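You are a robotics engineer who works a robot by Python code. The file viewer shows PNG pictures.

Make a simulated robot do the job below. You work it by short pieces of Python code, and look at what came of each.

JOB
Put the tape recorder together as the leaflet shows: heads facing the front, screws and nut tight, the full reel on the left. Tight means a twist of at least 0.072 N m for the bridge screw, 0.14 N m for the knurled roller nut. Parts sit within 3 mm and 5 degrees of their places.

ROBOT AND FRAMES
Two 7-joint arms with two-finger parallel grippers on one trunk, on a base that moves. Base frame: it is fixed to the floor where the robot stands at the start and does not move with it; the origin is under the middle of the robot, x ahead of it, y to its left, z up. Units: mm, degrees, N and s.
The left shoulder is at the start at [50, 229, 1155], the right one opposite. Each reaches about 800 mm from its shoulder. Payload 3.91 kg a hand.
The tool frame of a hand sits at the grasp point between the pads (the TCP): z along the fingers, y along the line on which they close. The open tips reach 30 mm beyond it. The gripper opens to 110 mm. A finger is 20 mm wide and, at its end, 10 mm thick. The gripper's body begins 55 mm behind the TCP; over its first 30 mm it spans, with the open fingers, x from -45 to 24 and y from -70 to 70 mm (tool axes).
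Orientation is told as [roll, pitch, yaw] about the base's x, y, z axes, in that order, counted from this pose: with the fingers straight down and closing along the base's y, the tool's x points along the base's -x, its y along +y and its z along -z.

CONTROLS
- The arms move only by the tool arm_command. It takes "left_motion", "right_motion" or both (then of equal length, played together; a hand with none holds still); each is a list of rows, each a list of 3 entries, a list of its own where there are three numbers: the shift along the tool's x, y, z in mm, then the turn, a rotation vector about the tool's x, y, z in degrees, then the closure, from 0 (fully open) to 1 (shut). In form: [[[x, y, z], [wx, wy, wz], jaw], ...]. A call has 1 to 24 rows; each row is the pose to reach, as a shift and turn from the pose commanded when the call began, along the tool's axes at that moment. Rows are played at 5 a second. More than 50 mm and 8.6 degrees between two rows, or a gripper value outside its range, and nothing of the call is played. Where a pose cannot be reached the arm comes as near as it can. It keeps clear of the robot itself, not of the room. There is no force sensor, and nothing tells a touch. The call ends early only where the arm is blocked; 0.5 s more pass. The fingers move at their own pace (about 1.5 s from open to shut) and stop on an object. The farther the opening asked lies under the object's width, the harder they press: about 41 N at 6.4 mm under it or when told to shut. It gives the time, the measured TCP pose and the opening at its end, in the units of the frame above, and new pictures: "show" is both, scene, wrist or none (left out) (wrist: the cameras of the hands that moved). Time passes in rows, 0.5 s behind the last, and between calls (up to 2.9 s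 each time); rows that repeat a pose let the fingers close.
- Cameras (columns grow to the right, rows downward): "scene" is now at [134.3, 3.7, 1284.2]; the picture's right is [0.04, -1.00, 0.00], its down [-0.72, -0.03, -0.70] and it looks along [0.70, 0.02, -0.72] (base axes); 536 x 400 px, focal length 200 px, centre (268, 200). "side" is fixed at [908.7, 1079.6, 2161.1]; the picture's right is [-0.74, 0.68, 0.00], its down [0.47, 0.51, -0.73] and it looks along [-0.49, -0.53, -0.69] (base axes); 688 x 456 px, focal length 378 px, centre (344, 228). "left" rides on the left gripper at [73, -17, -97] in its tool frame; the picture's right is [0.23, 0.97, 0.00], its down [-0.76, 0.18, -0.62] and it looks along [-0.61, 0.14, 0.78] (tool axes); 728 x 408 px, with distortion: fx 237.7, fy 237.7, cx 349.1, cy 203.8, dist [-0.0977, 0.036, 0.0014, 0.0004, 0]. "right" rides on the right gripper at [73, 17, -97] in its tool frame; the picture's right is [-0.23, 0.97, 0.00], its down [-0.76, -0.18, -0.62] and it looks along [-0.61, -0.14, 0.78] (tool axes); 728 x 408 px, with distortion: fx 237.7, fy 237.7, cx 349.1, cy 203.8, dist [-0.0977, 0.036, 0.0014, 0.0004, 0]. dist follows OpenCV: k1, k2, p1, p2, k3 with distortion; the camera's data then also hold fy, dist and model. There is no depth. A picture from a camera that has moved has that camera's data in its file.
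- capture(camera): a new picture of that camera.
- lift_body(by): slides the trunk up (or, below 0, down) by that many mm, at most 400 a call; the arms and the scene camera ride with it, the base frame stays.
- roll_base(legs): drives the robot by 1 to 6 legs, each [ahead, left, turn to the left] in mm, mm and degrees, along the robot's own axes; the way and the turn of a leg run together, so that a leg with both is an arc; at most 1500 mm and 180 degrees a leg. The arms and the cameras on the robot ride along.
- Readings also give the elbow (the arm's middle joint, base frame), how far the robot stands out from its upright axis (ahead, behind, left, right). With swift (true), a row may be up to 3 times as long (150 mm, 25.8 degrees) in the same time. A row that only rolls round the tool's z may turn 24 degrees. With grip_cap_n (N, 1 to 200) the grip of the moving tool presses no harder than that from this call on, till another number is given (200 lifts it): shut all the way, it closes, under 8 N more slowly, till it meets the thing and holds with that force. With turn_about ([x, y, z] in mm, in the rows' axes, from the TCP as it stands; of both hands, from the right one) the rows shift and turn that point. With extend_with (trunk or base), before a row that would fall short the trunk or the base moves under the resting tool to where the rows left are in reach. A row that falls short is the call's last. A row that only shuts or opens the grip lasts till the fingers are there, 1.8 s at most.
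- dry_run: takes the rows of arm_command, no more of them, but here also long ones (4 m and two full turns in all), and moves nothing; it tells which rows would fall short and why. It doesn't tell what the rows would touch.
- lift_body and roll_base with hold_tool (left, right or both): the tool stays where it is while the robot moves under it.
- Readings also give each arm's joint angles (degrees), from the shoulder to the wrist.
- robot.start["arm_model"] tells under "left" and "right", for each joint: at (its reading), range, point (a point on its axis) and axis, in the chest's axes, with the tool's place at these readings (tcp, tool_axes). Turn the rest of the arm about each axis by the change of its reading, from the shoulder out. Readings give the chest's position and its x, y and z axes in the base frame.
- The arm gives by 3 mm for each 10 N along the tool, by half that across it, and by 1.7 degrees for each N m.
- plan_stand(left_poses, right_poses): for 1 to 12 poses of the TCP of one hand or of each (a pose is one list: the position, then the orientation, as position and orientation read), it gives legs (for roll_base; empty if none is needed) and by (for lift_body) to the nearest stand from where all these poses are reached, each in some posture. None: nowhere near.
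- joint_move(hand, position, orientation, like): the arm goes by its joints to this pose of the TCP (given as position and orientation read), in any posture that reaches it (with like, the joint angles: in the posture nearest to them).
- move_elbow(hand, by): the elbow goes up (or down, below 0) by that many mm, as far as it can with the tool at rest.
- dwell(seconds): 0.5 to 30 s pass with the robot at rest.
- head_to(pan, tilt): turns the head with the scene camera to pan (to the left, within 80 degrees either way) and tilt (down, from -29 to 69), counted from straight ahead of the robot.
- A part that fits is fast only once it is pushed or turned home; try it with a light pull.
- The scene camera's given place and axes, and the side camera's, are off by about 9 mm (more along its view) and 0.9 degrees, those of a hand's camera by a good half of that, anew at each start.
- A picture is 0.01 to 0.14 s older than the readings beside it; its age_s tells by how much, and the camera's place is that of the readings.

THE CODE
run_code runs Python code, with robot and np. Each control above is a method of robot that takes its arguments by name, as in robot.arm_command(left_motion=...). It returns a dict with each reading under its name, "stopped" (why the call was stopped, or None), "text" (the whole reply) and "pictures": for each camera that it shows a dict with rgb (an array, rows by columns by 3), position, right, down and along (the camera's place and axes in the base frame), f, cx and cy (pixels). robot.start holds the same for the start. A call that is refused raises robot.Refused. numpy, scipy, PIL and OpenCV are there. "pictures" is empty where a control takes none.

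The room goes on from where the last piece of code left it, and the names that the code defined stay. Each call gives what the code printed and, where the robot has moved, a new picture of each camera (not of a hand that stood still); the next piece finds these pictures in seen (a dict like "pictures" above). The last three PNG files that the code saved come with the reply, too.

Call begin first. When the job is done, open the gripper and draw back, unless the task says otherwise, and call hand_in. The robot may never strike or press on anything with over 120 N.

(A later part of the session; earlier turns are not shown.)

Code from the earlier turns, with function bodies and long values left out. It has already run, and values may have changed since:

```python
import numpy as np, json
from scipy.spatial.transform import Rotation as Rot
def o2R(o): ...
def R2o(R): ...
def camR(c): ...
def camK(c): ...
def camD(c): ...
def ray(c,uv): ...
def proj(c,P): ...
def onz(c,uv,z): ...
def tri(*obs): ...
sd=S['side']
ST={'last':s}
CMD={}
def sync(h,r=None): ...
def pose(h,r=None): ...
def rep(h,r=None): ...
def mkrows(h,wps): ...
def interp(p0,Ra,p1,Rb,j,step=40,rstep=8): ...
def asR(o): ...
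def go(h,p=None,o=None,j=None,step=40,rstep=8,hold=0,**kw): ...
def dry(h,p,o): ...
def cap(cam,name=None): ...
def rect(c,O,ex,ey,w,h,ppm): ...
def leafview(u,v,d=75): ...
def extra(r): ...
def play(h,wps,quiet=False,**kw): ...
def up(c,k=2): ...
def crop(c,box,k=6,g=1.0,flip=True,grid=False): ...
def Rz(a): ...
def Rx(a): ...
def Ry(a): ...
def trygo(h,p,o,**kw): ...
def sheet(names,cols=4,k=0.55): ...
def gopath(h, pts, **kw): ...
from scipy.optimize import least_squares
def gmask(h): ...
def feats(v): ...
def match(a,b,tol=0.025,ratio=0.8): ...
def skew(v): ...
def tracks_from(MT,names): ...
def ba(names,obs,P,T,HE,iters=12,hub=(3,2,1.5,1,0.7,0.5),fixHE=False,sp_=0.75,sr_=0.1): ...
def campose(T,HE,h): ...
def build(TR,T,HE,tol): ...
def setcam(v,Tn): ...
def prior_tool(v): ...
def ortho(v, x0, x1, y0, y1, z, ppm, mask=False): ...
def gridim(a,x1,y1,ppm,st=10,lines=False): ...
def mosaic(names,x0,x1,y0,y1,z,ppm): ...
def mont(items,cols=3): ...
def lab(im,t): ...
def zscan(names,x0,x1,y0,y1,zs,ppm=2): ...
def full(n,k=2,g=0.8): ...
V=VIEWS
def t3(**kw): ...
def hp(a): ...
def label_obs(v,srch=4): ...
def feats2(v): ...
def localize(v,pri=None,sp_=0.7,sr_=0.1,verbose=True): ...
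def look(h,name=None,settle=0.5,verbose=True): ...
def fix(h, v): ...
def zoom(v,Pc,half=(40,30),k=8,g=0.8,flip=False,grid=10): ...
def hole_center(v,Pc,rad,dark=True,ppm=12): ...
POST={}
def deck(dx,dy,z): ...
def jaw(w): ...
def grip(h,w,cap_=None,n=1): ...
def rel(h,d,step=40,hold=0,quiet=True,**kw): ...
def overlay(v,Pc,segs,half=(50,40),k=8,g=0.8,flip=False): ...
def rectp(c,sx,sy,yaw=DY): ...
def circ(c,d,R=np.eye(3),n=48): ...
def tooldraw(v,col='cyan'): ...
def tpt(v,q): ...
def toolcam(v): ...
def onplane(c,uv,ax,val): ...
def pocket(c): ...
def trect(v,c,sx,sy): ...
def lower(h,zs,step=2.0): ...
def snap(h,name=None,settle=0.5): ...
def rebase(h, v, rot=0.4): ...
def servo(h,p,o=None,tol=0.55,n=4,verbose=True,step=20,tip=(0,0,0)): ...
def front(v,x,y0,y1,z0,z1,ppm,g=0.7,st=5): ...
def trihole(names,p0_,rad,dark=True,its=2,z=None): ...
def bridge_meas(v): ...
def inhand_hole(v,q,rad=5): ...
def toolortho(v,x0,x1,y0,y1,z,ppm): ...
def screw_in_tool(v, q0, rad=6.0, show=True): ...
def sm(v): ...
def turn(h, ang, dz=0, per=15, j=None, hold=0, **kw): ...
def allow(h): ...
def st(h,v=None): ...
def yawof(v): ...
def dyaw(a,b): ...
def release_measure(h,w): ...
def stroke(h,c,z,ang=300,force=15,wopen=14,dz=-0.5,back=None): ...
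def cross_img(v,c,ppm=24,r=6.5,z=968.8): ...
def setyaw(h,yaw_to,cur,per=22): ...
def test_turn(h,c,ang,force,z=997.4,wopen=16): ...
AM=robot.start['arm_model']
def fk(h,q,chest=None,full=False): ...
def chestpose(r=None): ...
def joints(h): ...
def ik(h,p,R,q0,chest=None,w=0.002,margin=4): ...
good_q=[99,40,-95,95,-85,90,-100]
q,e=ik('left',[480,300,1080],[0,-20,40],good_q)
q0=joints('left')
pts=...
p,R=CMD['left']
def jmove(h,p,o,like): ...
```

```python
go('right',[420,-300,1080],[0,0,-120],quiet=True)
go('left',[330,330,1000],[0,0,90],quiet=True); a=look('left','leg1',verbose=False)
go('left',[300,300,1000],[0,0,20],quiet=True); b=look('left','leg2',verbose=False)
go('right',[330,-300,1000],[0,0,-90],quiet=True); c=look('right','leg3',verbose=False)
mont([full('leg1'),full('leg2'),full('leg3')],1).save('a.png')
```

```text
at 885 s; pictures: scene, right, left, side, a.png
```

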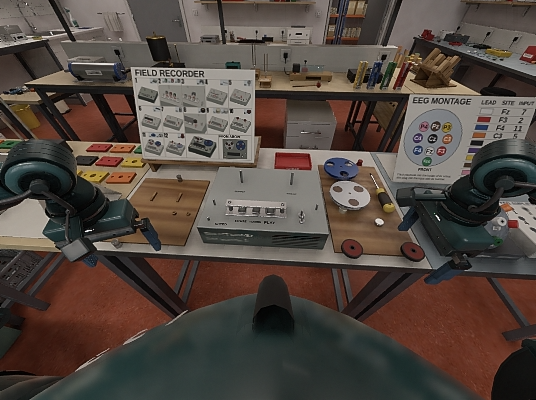

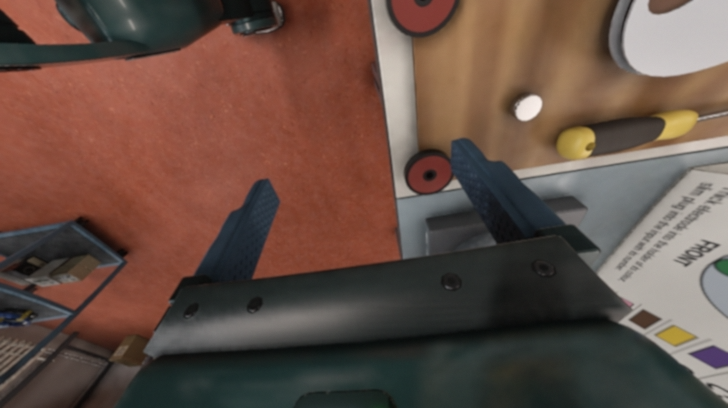

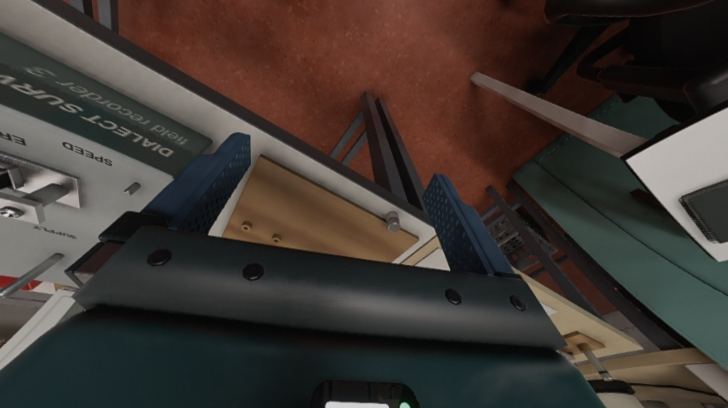

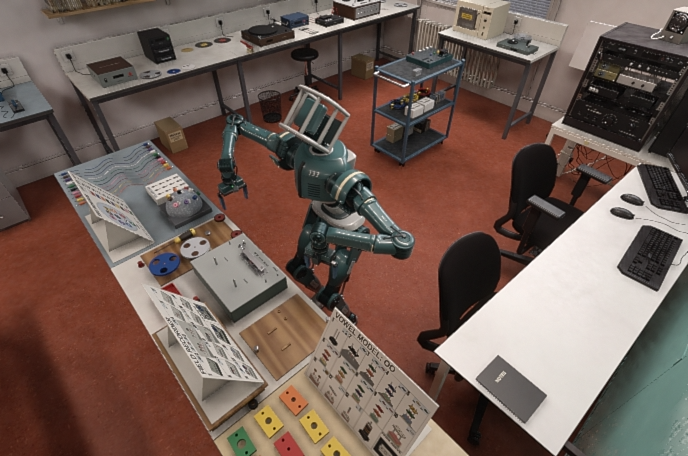

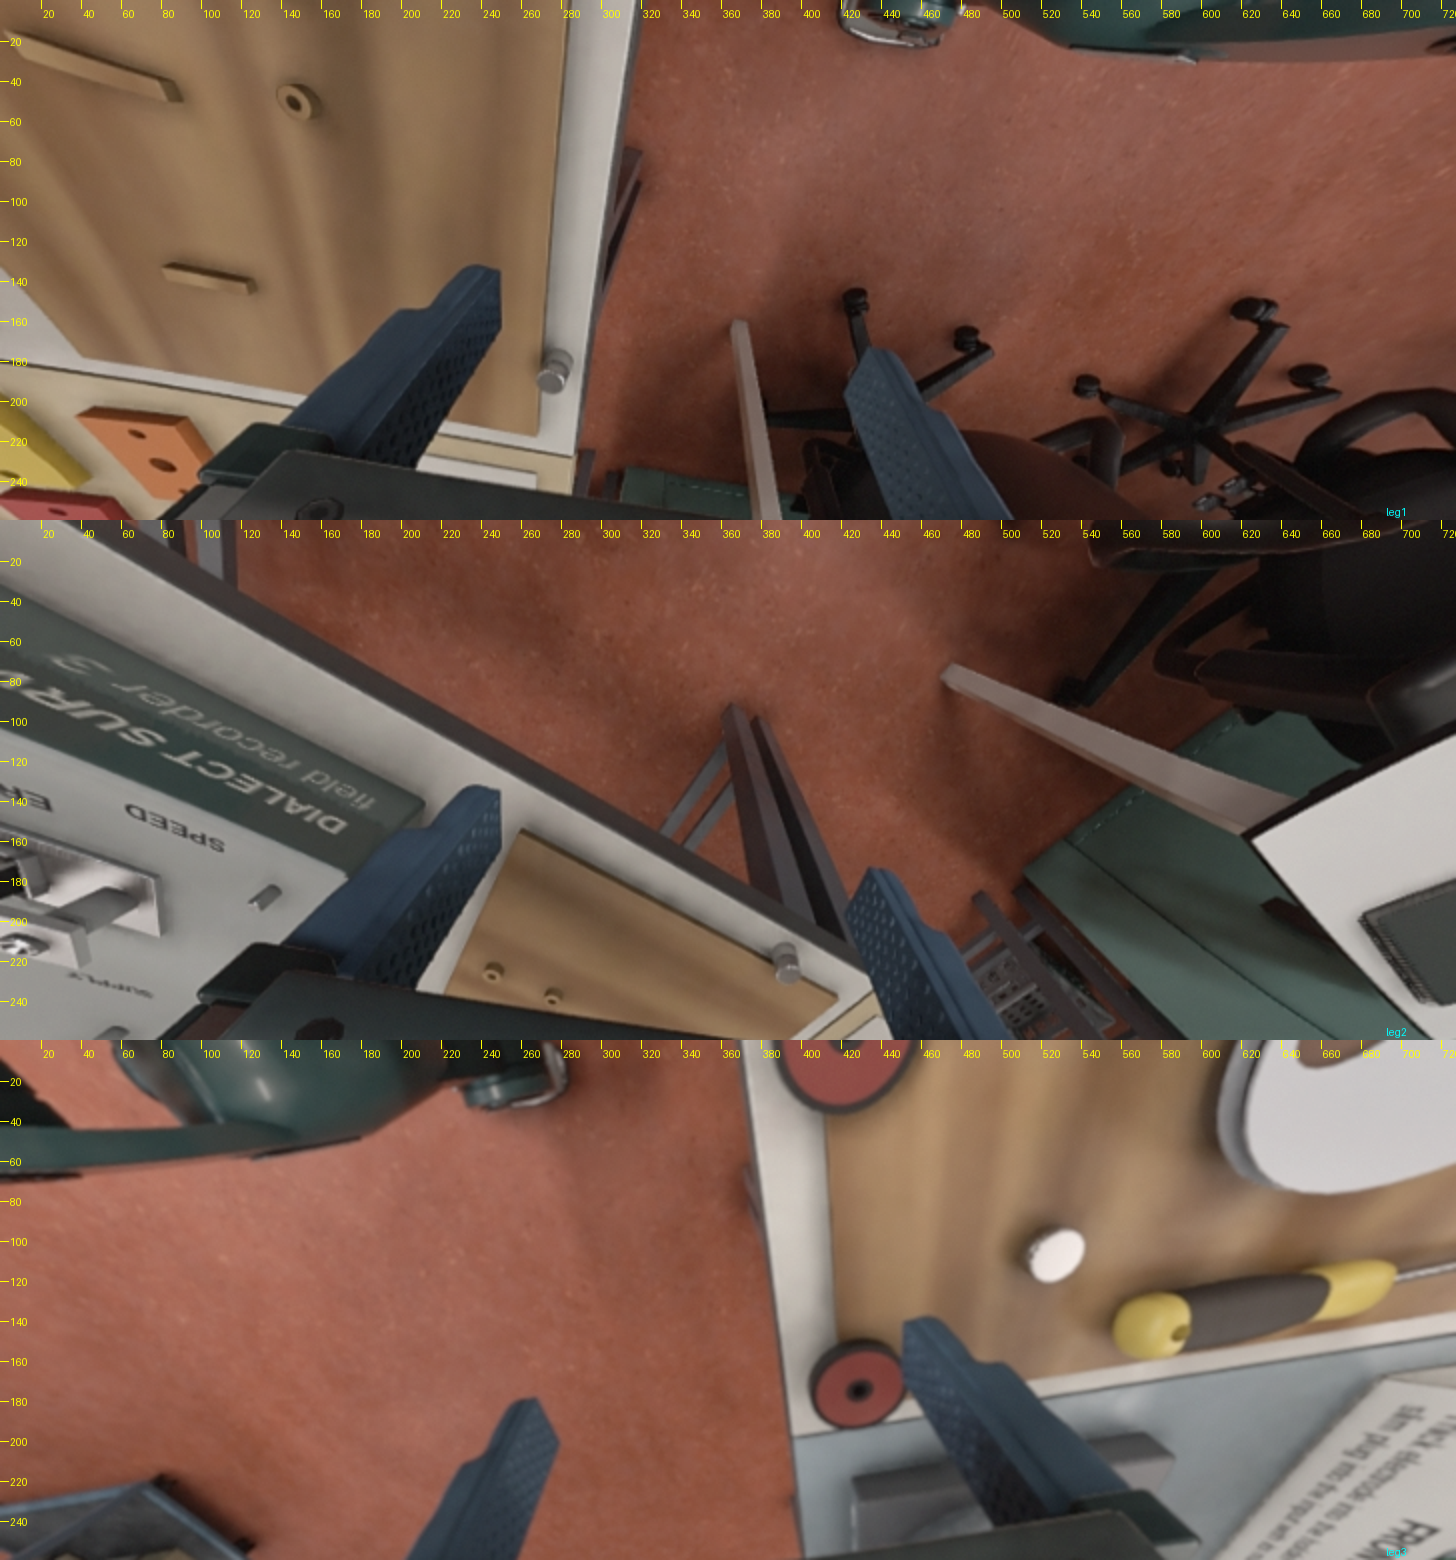

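```python
for nm,n,uv in (('foot L','leg1',(421,10)),('foot L side','leg1',(455,23)),('foot R','leg3',(283,12)),('tleg L','leg1',(320,75)),('tleg L','leg2',(366,91)),('tleg R','leg3',(372,62)),('desk leg','leg1',(369,160)),('desk leg','leg2',(473,76)),('chair wheel','leg1',(427,150)),('chair wheel2','leg1',(482,170)),('chair2 wheel','leg1',(625,155))):
    print(nm,onz(V[n],uv,0))
print('desk corner',onz(V['leg2'],(626,160),750),onz(sd,(436,352),750))
print('chair',onz(sd,(470,235),1000),onz(sd,(420,345),650),onz(sd,(440,300),700))
mont([full('sf4'),full('b2'),full('dr3')],1).save('a.png')
print(ST['last']['stands out'])
```

```text
foot L [ 83.51 159.07   0.  ]
foot L side [-59.32 163.65   0.  ]
foot R [  99.72 -131.4     0.  ]
tleg L [410.53 468.95   0.  ]
tleg L [404.6  472.11   0.  ]
tleg R [ 392.23 -376.18    0.  ]
desk leg [ 97.41 813.61   0.  ]
desk leg [ 94.64 817.     0.  ]
chair wheel [-175.18  689.14    0.  ]
chair wheel2 [-526.52  725.24    0.  ]
chair2 wheel [-1252.27   451.7      0.  ]
desk corner [125.58 770.36 750.  ] [120.33 769.23 750.  ]
chair [-295.46  583.67 1000.  ] [ 89.37 679.42 650.  ] [-133.11  608.86  700.  ]
[399.0, 295.0, 597.0, 592.0]
at 885 s; pictures: a.png
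```

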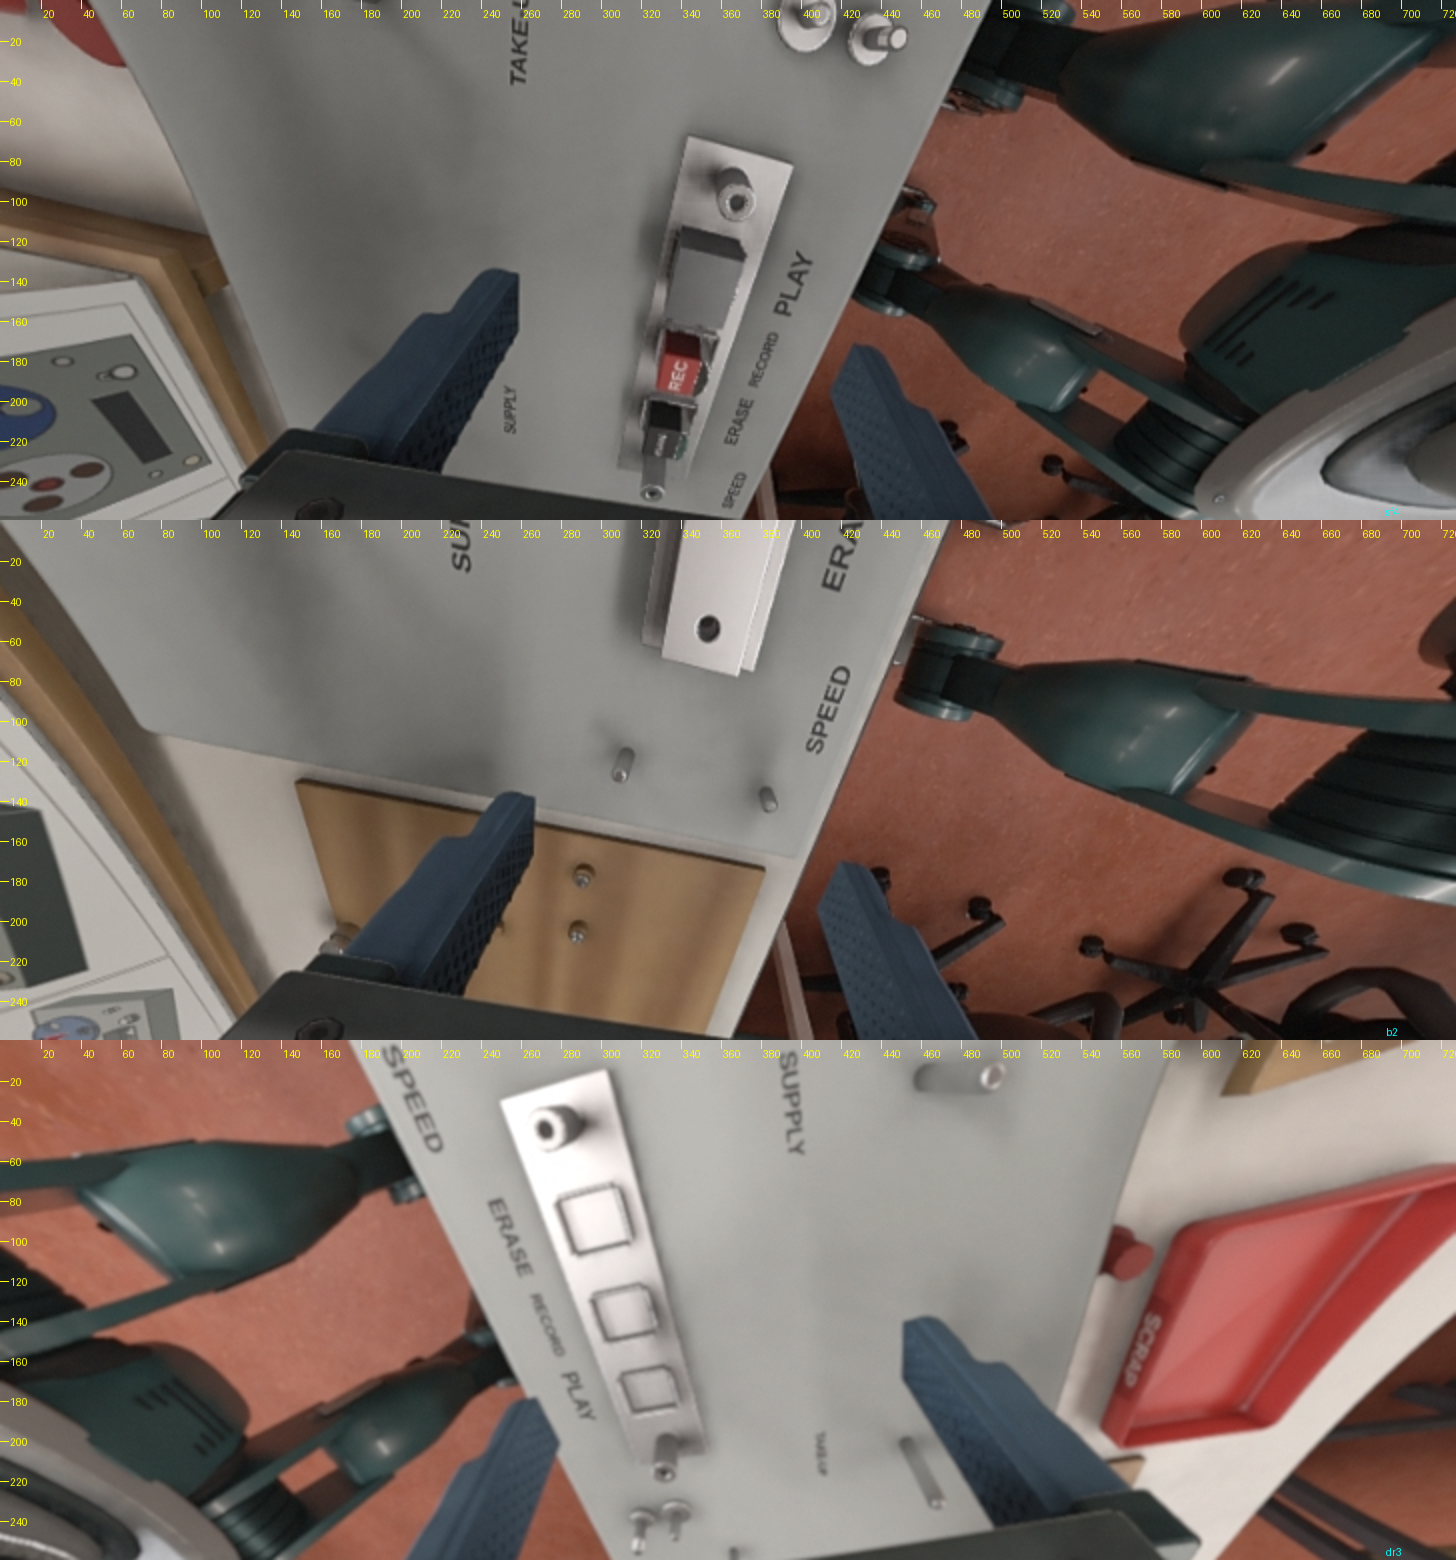

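```python
def chest_at(x,y,z=1160,yaw=0): return np.array([x,y,z],float),Rz(yaw)
def reach(h,p,o,chest=None,q0=None,txt=''):
    q0=q0 if q0 is not None else [100,40,-95,90,-85,85,0 ]
    best=None
    for j7 in (-120,0,120):
        qq=np.array(q0,float); qq[6]=j7; q,e=ik(h,p,o,qq,chest,w=0.01)
        if best is None or e<best[1]-0.5: best=(q,e)
    q,e=best; pts=fk(h,q,chest,True)[2]; print(txt,h,np.array(p),'q',np.round(q),'err %.1f'%e,'elbow',np.round(pts[3]),'wrist',np.round(pts[5])); return q
for yaw in (-15,-30,-45):
    reach('left',[690,380,890],[0,-40,yaw],chest_at(130,0),txt=f'L{yaw}')
    reach('right',[690,380,890],[0,-40,yaw],chest_at(130,250),txt=f'R{yaw}')
def Rfrom(z,x):
    z=np.array(z,float); z/=np.linalg.norm(z); x=np.array(x,float); x=x-z*(x@z); x/=np.linalg.norm(x); return np.array([x,np.cross(z,x),z]).T
def Rdrv(az): 
    u=Rz(az)@np.array([1.,0,0]); return Rfrom(u*0.766+[0,0,-0.643],[0,0,1])
for az in (90,45,10):
    for k in 'LR': reach('right',POST[k]+[0,0,200]-Rdrv(az)[:,2]*15,Rdrv(az),txt=f'screw {k} az{az}')
reach('right',[546,-372,885],[0,-40,-1],txt='pick')
```

```text
L-15 left [690 380 890] q [  83.   69. -104.   93. -106.   31. -162.] err 0.0 elbow [ 308.  511. 1140.] wrist [ 572.  412. 1036.]
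R-15 right [690 380 890] q [  79.  -19. -102.   51. -134.   78.  -84.] err 0.0 elbow [ 461.  140. 1103.] wrist [ 572.  412. 1036.]
L-30 left [690 380 890] q [ 79.  69. -99.  86. -79.  33. 159.] err 0.0 elbow [ 308.  511. 1133.] wrist [ 584.  441. 1036.]
R-30 right [690 380 890] q [  73.  -19.  -90.   50. -146.   87.  -78.] err 19.6 elbow [ 454.  141. 1075.] wrist [ 573.  414. 1038.]
L-45 left [690 380 890] q [ 75.  66. -92.  77. -61.  43. 129.] err 0.0 elbow [ 318.  505. 1122.] wrist [ 604.  466. 1036.]
R-45 right [690 380 890] q [  74.  -19.  -90.   50. -142.   91.  -67.] err 40.3 elbow [ 455.  141. 1080.] wrist [ 578.  413. 1044.]
screw L az90 right [ 464.52  104.02 1169.9 ] q [103.  20. -89.  88. -57.  49. -28.] err 0.0 elbow [ 341. -314. 1259.] wrist [ 465.  -42. 1292.]
screw R az90 right [ 462.04  -35.65 1170.08] q [104.  42. -90.  99. -49.  56. -40.] err 0.0 elbow [ 287. -421. 1248.] wrist [ 462. -181. 1292.]
screw L az45 right [ 456.4   107.38 1169.9 ] q [  75.    6.  -55.  107. -132.   88.   38.] err 0.0 elbow [ 354. -242. 1121.] wrist [ 354.    4. 1292.]
screw R az45 right [ 453.91  -32.29 1170.08] q [  84.   38.  -62.  122. -111.   73.   38.] err 0.0 elbow [ 304. -406. 1171.] wrist [ 351. -135. 1292.]
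screw L az10 right [ 453.2   113.51 1169.9 ] q [  81.   -7.  -63.  100. -150.  111.   69.] err 0.0 elbow [ 354. -172. 1148.] wrist [ 310.   88. 1292.]
screw R az10 right [ 450.72  -26.16 1170.08] q [  79.   18.  -58.  123. -138.  111.   68.] err 0.0 elbow [ 347. -308. 1140.] wrist [ 307.  -52. 1292.]
pick right [ 546 -372  885] q [  77.   67. -103.   98. -136.   38. -121.] err 0.0 elbow [ 186. -505. 1154.] wrist [ 424. -370. 1030.]
at 885 s; pictures: none, as the robot has not moved
```

```python
mont([full('sd1'),full('sd3'),full('sd0')],1).save('a.png')
print('hole',t3(sd1=tuple(proj(V['sd1'],[551.7,-372.2,870])),sd3=tuple(proj(V['sd3'],[543,-369.3,870])),sd2=tuple(proj(V['sd2'],[542.2,-379.5,870])),sd0=tuple(proj(V['sd0'],[559,-372.3,870]))))
print('shaft/black',t3(sd1=tuple(proj(V['sd1'],[724.5,-375,870])),sd2=tuple(proj(V['sd2'],[724.5,-372.7,870])),sd0=tuple(proj(V['sd0'],[724.5,-374.2,870])),dr11=tuple(proj(V['dr11'],[724.5,-372.7,870]))))
```

```text
hole (array([ 550.77, -368.61,  890.31]), array([0.52, 0.3 , 0.62, 0.24]))
shaft/black (array([ 726.28, -374.52,  867.62]), array([0.86, 0.85, 0.42, 0.67]))
at 885 s; pictures: a.png
```

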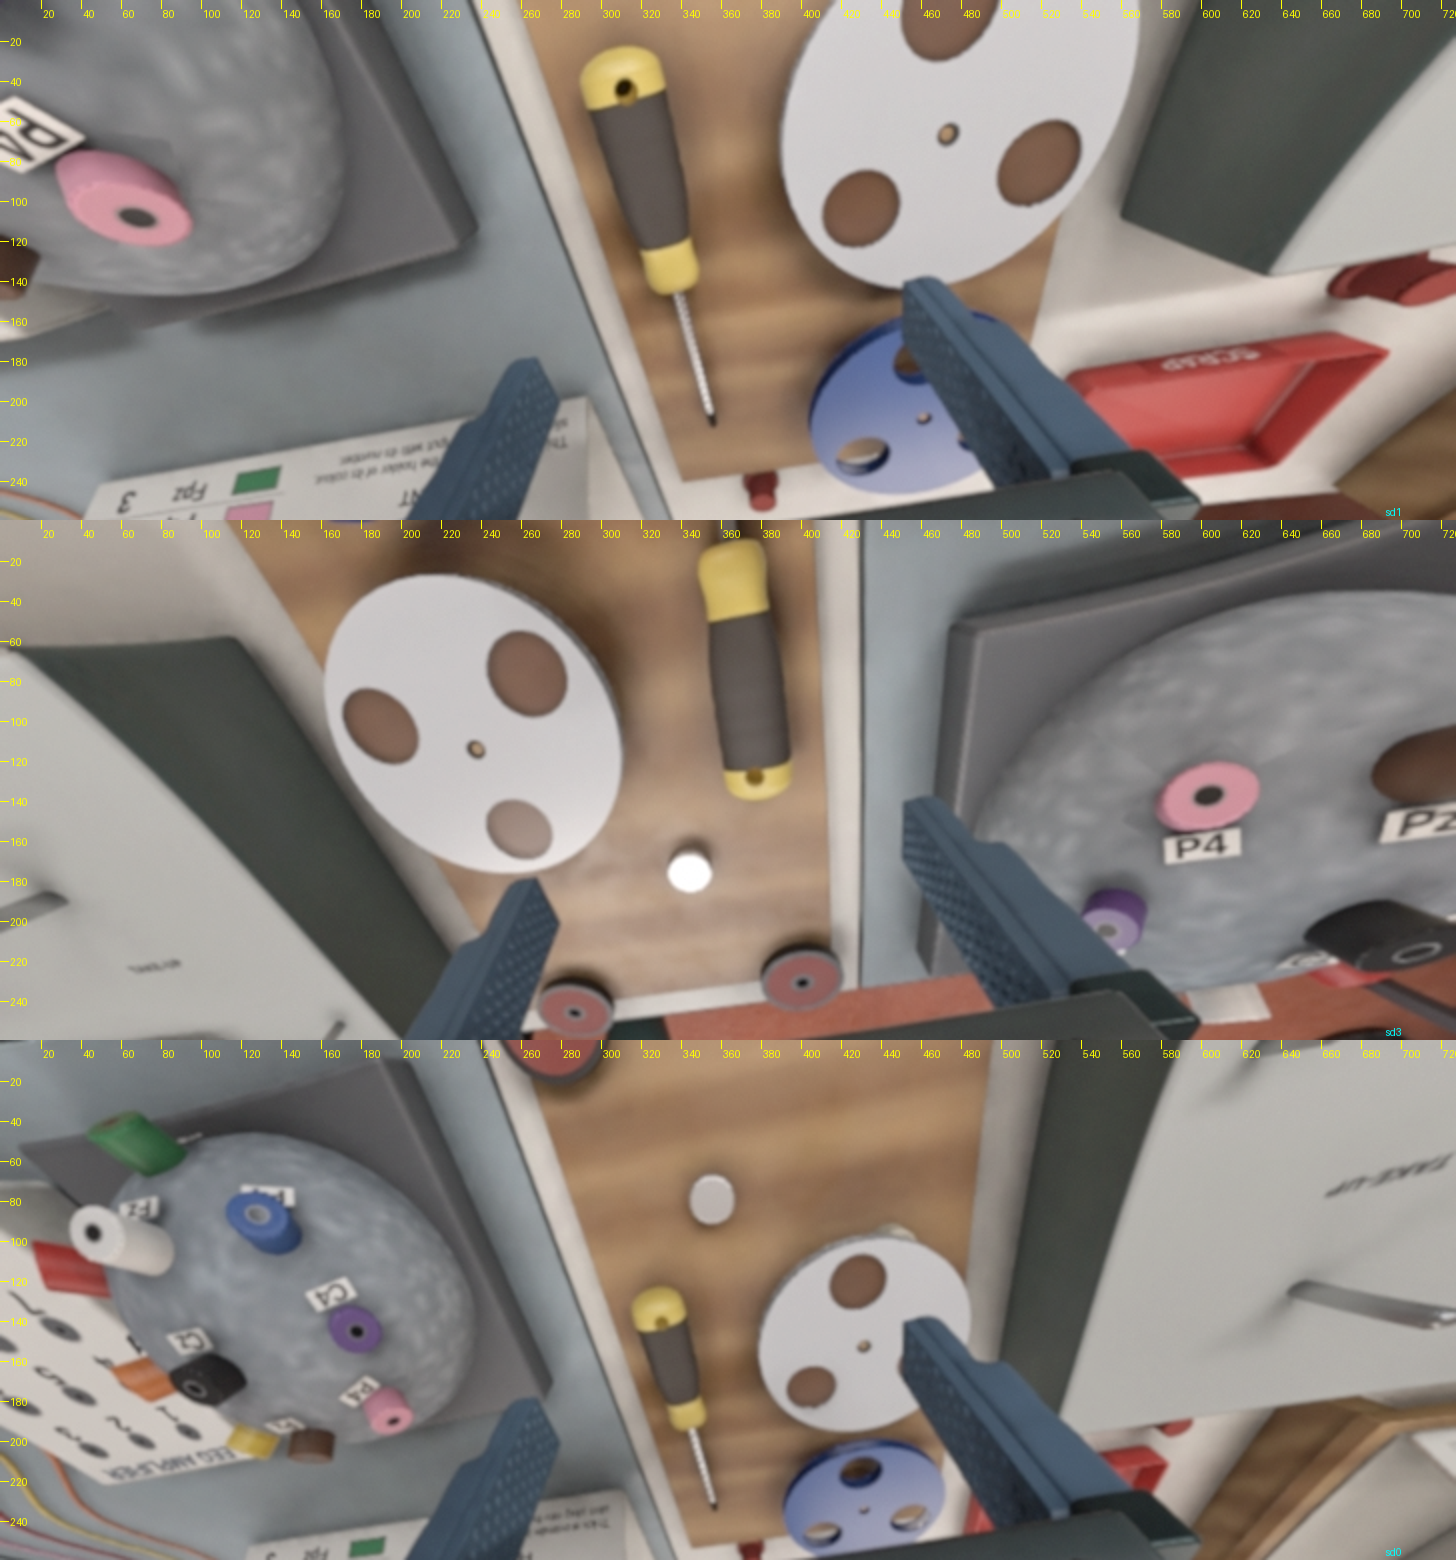

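```python
print('P4',t3(sd1=(68,108),sd3=(604,137),sd0=(195.5,190)))
print('C4',t3(sd3=(553,205),sd0=(178,145.5)))
print('base corner',t3(sd1=(229,121),sd3=(485,55),sd0=(270,178)))
print('white reel hub',t3(sd1=(473,66),sd3=(238,114),sd0=(431.5,153)))
print('blue reel hub',t3(sd1=(461,208),sd0=(431.5,234.5),dr13=(122,38.5)))
print('nut',t3(sd3=(344.5,176.5),sd0=(355.5,80),leg3=(529,107)))
print('platter R',t3(sd3=(401,231),leg3=(429,175)))
print('retainer far',t3(sd1=(380.5,249.5),dr13=(69,90)))
```

```text
P4 (array([ 542.57, -512.47,  954.63]), array([0.16, 0.43, 0.58]))
C4 (array([ 491.97, -493.43,  959.45]), array([0.27, 0.27]))
base corner (array([ 589.88, -467.72,  874.99]), array([0.44, 1.89, 1.58]))
white reel hub (array([ 590.87, -252.51,  892.29]), array([0.64, 0.21, 0.8 ]))
blue reel hub (array([ 736.55, -255.06,  891.42]), array([1.12, 0.64, 0.78]))
nut (array([ 494.94, -325.13,  869.73]), array([0.39, 0.22, 0.57]))
platter R (array([ 396.47, -380.79,  871.53]), array([0.09, 0.09]))
retainer far (array([ 811.55, -356.4 ,  866.49]), array([1.16, 1.16]))
at 885 s; pictures: none, as the robot has not moved
```

```python
go('left',[360,330,1080],[0,0,60],quiet=True)
go('right',[480,-340,1040],[0,0,-20],quiet=True)
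Rp=o2R([0,-30,-1.1]); Gs=np.array([562,-371.3,873.5]); Tp=Gs-20*Rp[:,2]
go('right',Tp+[0,0,90],Rp,j=jaw(52),quiet=True)
v=servo('right',Tp+[0,0,40],Rp,tol=0.8,n=2); print(joints('right'),ST['last']['right_elbow'])
ax=[([[535,-370.8,874.3],[737,-374.7,867.4]],'red')]
overlay(v,Gs,tooldraw(v)+ax,(110,90),5).save('a.png')
```

```text
r1216 err [-1.08  0.17  1.61] rerr [-0.18  0.22  0.04] sd [0.44 0.53 0.42] open 52.4
 r1217 err [-0.33 -0.43 -1.02] rerr [-0.24  0.19  0.13] sd [0.6  0.57 0.49] open 52.4
[ 100.1   62.5 -120.4   95.3 -109.2   44.6 -135.5] [209.3, -496.7, 1206.3]
at 893 s; pictures: scene, right, left, side, a.png
```

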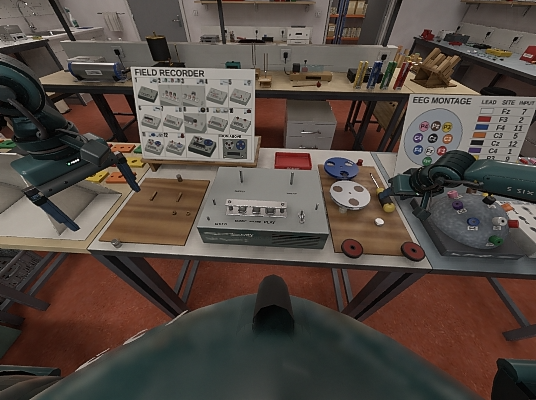

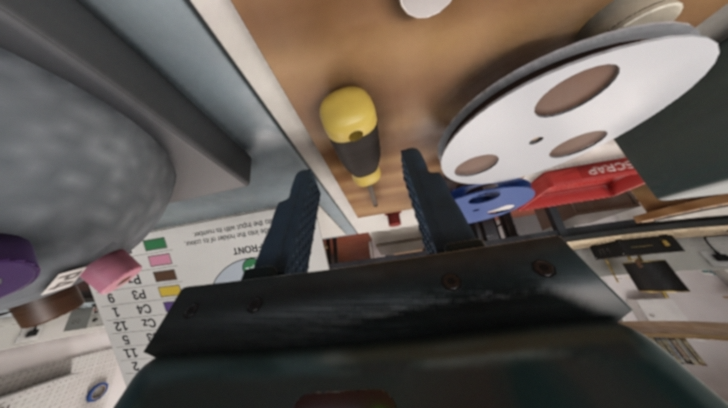

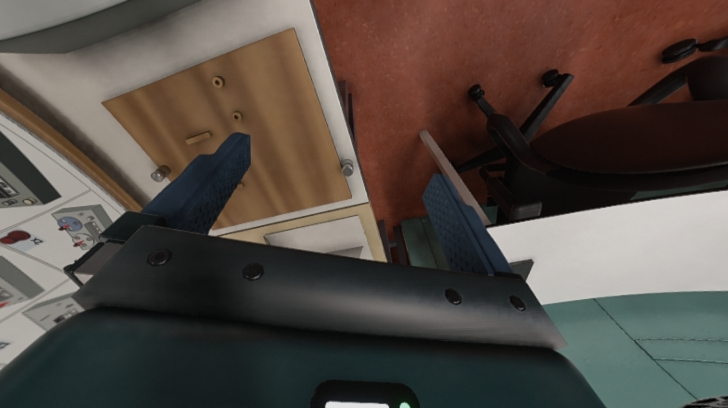

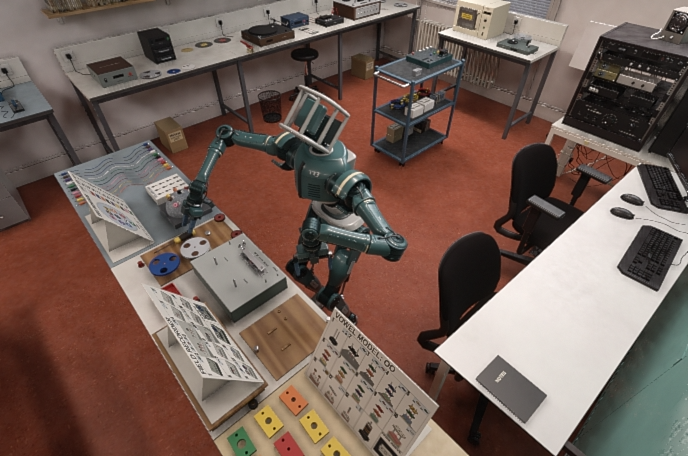

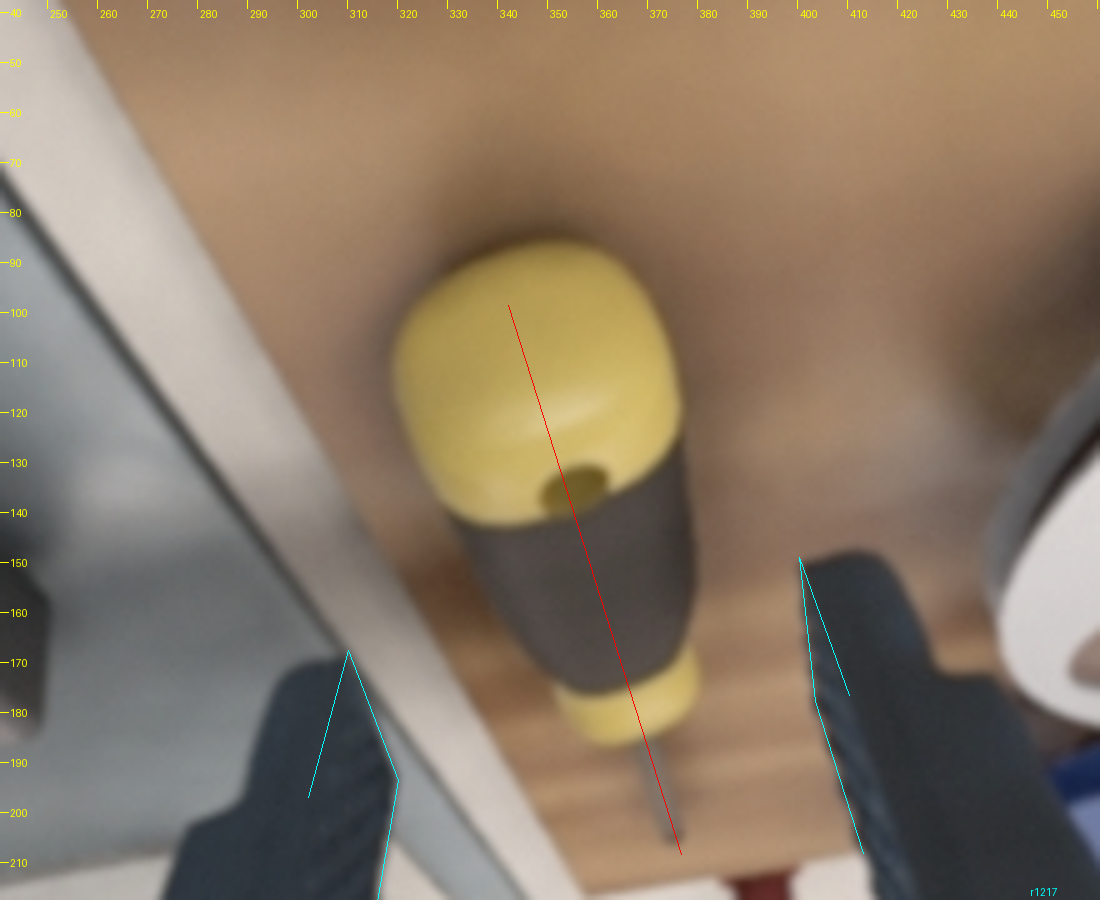

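```python
go('right',Tp,Rp,step=10,quiet=True); vg0=look('right')
grip('right',0,200,n=3); vg=look('right'); print(vg['open'])
rel('right',[0,0,30],step=8); rel('right',[-20,20,130],step=25); v=look('right'); print(v['open'])
SD_PICK=(vg['T'][0].copy(),vg['T'][1].copy())
tipw=np.array([737,-374.7,867.4]); buttw=np.array([535,-370.8,874.3])
TIPT=vg['T'][1].T@(tipw-vg['T'][0]); BUTT=vg['T'][1].T@(buttw-vg['T'][0]); print(TIPT,BUTT)
mont([overlay(x,tpt(x,(TIPT+BUTT)/2),[([tpt(x,TIPT),tpt(x,BUTT)],'red')],(70,80),5) for x in (vg,v)],2).save('a.png')
```

```text
r1218: 8 feats (5 ok), 0 labels []; tcp [ 550.35 -372.1   890.17] o [ -0.22 -29.76  -0.86] d=[ 0.05  0.03 -0.03  0.    0.    0.01] sd=[0.6  0.57 0.48] vs cmd [-1.65 -0.99 -0.65]
r1219: 9 feats (5 ok), 0 labels []; tcp [ 550.27 -372.31  890.34] o [ -0.21 -29.77  -0.89] d=[-0.09 -0.12 -0.03  0.01  0.   -0.01] sd=[0.61 0.56 0.47] vs cmd [-1.74 -1.2  -0.49]
32.0
r1220: 17 feats (10 ok), 0 labels []; tcp [ 531.76 -351.15 1050.49] o [ -0.22 -29.63  -0.9 ] d=[ 0.06 -0.39 -0.09 -0.03 -0.01 -0.01] sd=[0.43 0.42 0.45] vs cmd [-0.24 -0.04 -0.33]
32.0
[-150.72    0.92  112.62] [21.23  1.29  6.32]
at 900 s; pictures: scene, right, side, a.png
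```

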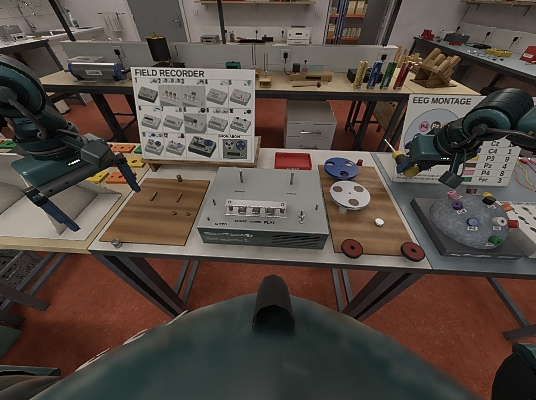

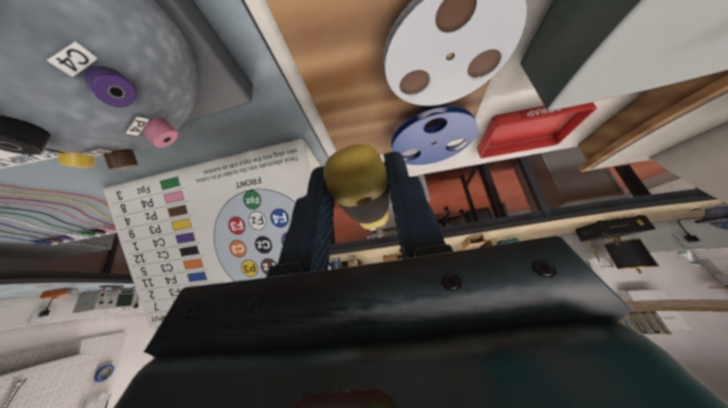

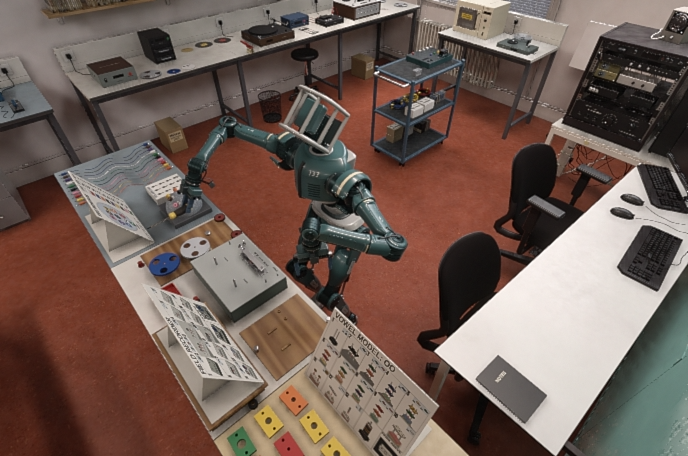

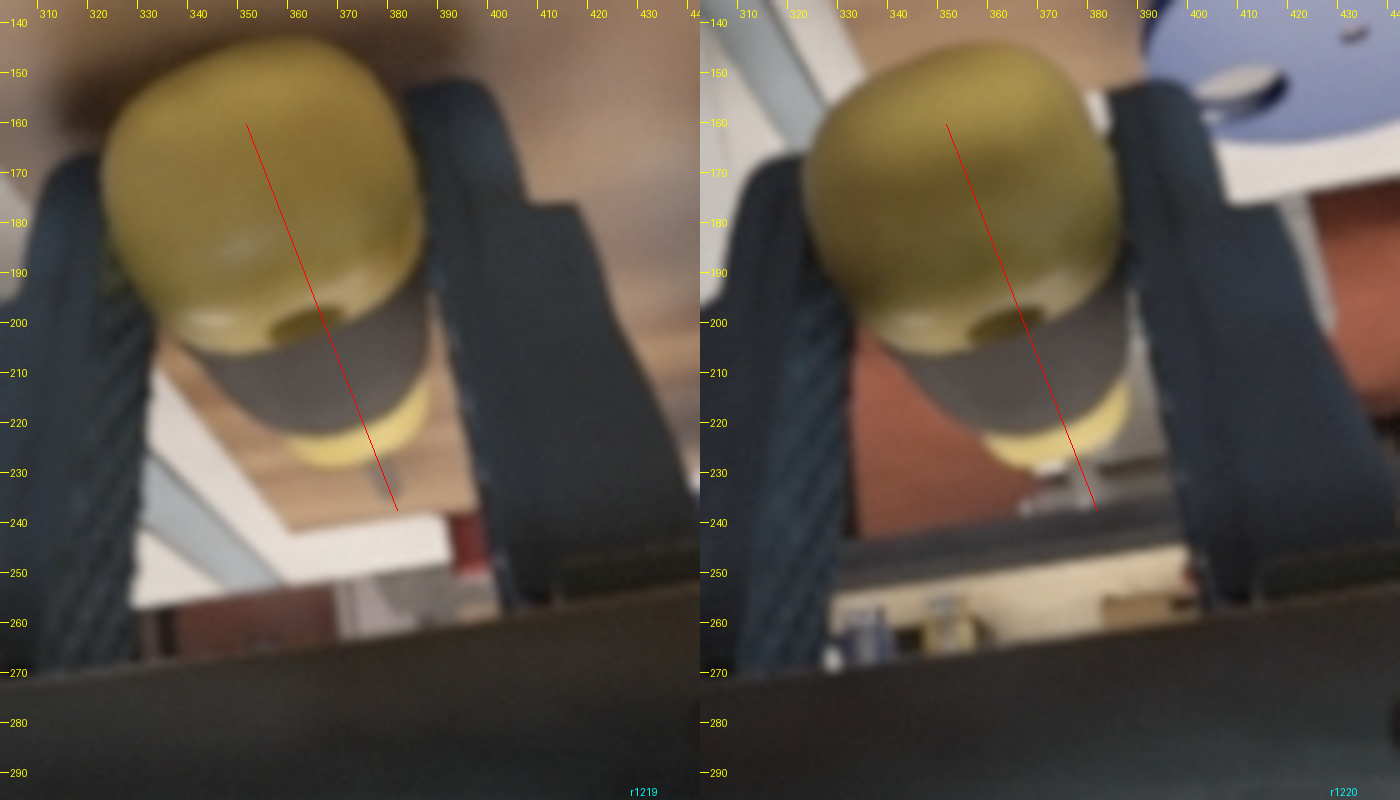

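```python
import inspect
import cv2
from PIL import Image
c=cap('scene'); Image.fromarray(c['rgb']).resize((1072,800),Image.LANCZOS).save('scene.png')
c=cap('side'); Image.fromarray(c['rgb']).resize((1376,912),Image.LANCZOS).save('side.png')
```

```text
at 900 s; pictures: scene.png, side.png
```

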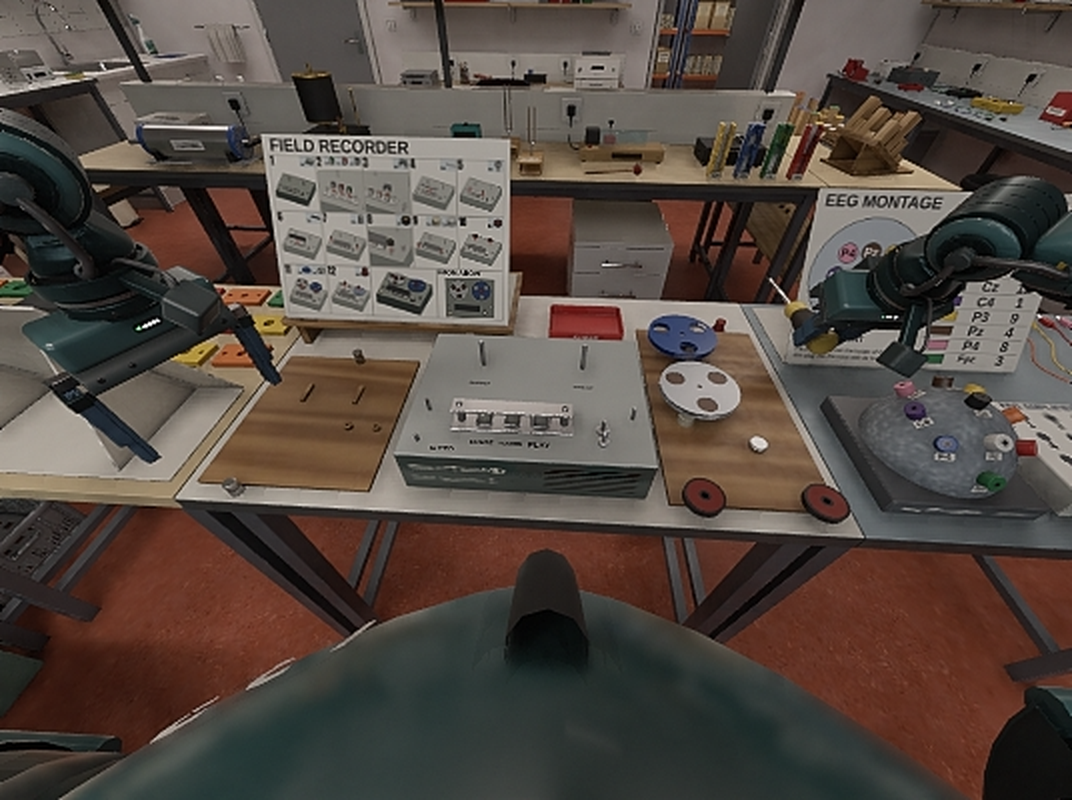

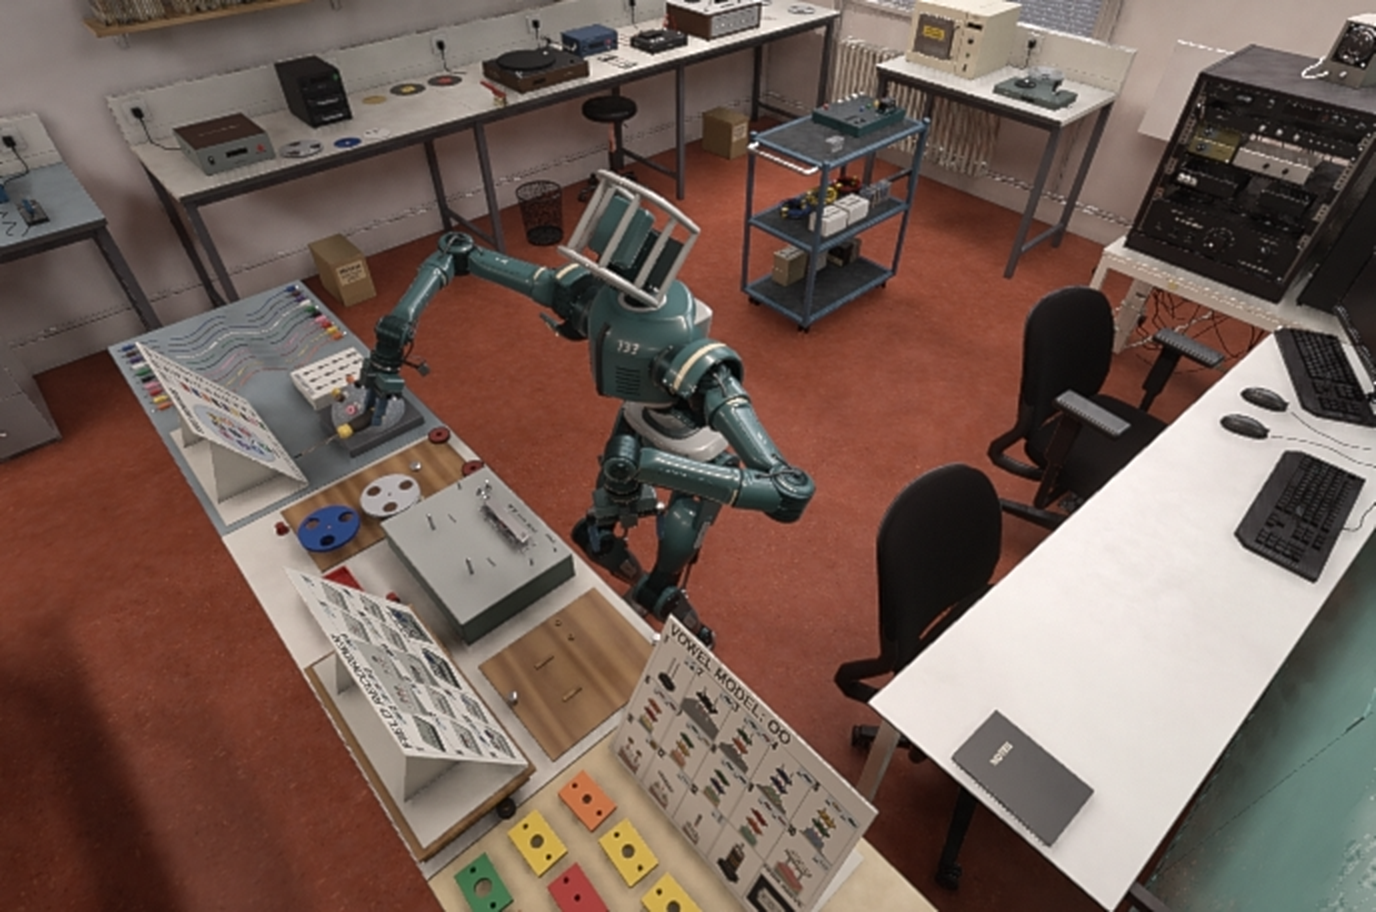

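```python
print(TIPT,BUTT,CMD['right'],joints('right'),AM['right']['range'])
dT=(np.array(TIPT)-np.array(BUTT)); dT/=np.linalg.norm(dT); print(dT)
def Rsd(az,d=None):
    # shaft straight down, fingers pointing to azimuth az
    d=dT if d is None else d
    zt=np.array([0,0,1.]); u=zt-d*(d@zt); u/=np.linalg.norm(u); A=np.array([d,u,np.cross(d,u)]).T
    dw=np.array([0,0,-1.]); uw=np.array([np.cos(np.radians(az)),np.sin(np.radians(az)),0]); B=np.array([dw,uw,np.cross(dw,uw)]).T
    return B@A.T
q=joints('right')
p0,R0=CMD['right']
p1=np.array([450,-250,1200.]); R1=Rsd(75)
print(R2o(R1))
for p,R,_ in interp(p0,R0,p1,R0,1,60,20)+interp(p1,R0,p1,R1,1,60,20):
    q,e=ik('right',p,R,q); print(np.round(p),np.round(R2o(R)),np.round(q),round(e,2),np.round(fk('right',q,None,True)[2][3]))
for k in 'RL':
  for az in (105,90,75,60,45,30):
    R=Rsd(az); p=np.array([POST[k][0],POST[k][1],967])-R@np.array(TIPT)
    q,e=ik('right',p,R,q); print(k,az,np.round(p),np.round(q),round(e,2),np.round(fk('right',q,None,True)[2][3]))
```

```text
[-150.72    0.92  112.62] [21.23  1.29  6.32] [array([ 532.  , -351.11, 1050.82]), array([[-0.87,  0.02,  0.5 ],
       [ 0.02,  1.  , -0.01],
       [-0.5 ,  0.  , -0.87]])] [ 114.5   66.2 -115.6  104.2 -100.9   61.7 -137.9] [[-66.0, 170.0], [-23.0, 147.0], [-147.0, 147.0], [2.0, 144.0], [-164.0, 164.0], [-115.0, 115.0], [-172.0, 172.0]]
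[-0.85 -0.    0.53]
[ 34.97  87.9  -69.95]
[ 512. -326. 1088.] [0. 0. 0.] [ 119.   66. -113.  110.  -99.   68. -134.] 0.0 [ 177. -505. 1250.]
[ 491. -301. 1125.] [0. 0. 0.] [ 124.   65. -111.  114.  -96.   74. -130.] 0.0 [ 176. -502. 1264.]
[ 471. -275. 1163.] [0. 0. 0.] [ 128.   63. -108.  116.  -92.   79. -126.] 0.0 [ 178. -496. 1282.]
[ 450. -250. 1200.] [0. 0. 0.] [ 133.   60. -105.  117.  -87.   84. -122.] 0.0 [ 182. -486. 1302.]
[ 450. -250. 1200.] [ 10.  10. -11.] [ 131.   59. -104.  111.  -77.   85. -114.] 0.0 [ 186. -484. 1302.]
[ 450. -250. 1200.] [ 19.  21. -20.] [ 130.   59. -104.  105.  -68.   85. -105.] 0.0 [ 188. -485. 1297.]
[ 450. -250. 1200.] [ 27.  33. -28.] [ 128.   61. -104.  101.  -60.   84.  -95.] 0.0 [ 186. -489. 1289.]
[ 450. -250. 1200.] [ 34.  46. -35.] [ 126.   63. -105.   98.  -52.   81.  -86.] 0.0 [ 181. -496. 1278.]
[ 450. -250. 1200.] [ 40.  60. -42.] [ 125.   66. -105.   97.  -45.   77.  -76.] 0.0 [ 171. -504. 1266.]
[ 450. -250. 1200.] [ 45.  74. -49.] [ 123.   70. -106.   99.  -39.   71.  -65.] 0.0 [ 157. -513. 1251.]
[ 450. -250. 1200.] [ 35.  88. -70.] [ 122.   75. -107.  102.  -34.   63.  -55.] 0.0 [ 138. -522. 1236.]
R 105 [ 465.  -40. 1154.] [ 105.   39. -100.   89.  -25.   62.  -71.] 0.0 [ 295. -410. 1250.]
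R 90 [ 461.  -41. 1154.] [ 111.   45. -105.  102.  -30.   44.  -57.] 0.0 [ 270. -434. 1266.]
R 75 [ 457.  -40. 1154.] [ 123.   46. -119.  113.  -37.   25.  -40.] 0.0 [ 246. -439. 1306.]
R 60 [ 453.  -38. 1154.] [ 144.   35. -141.  122.  -30.    3.  -29.] 0.0 [ 217. -397. 1390.]
R 45 [ 449.  -35. 1154.] [ 150.   27. -143.  128.   24.  -15.  -65.] 0.0 [ 204. -360. 1424.]
R 30 [ 447.  -31. 1154.] [ 154.   18. -141.  131.   36.  -29.  -57.] 0.0 [ 196. -312. 1449.]
L 105 [ 468.   99. 1154.] [ 124.    9. -130.   79.   17.   50.  -92.] 0.0 [ 314. -264. 1349.]
L 90 [ 463.   99. 1154.] [ 129.   13. -131.   93.   22.   31.  -88.] 0.0 [ 295. -282. 1372.]
L 75 [ 459.  100. 1154.] [ 134.   13. -131.  103.   28.   11.  -83.] 0.0 [ 279. -286. 1391.]
L 60 [ 455.  102. 1154.] [ 138.   11. -129.  110.   34.   -7.  -76.] 0.0 [ 266. -273. 1407.]
L 45 [ 452.  105. 1154.] [ 142.    5. -128.  114.   42.  -23.  -68.] 0.0 [ 251. -242. 1425.]
L 30 [ 450.  108. 1154.] [ 146.   -3. -126.  113.   55.  -36.  -63.] 0.0 [ 232. -197. 1438.]
at 900 s; pictures: none, as the robot has not moved
```

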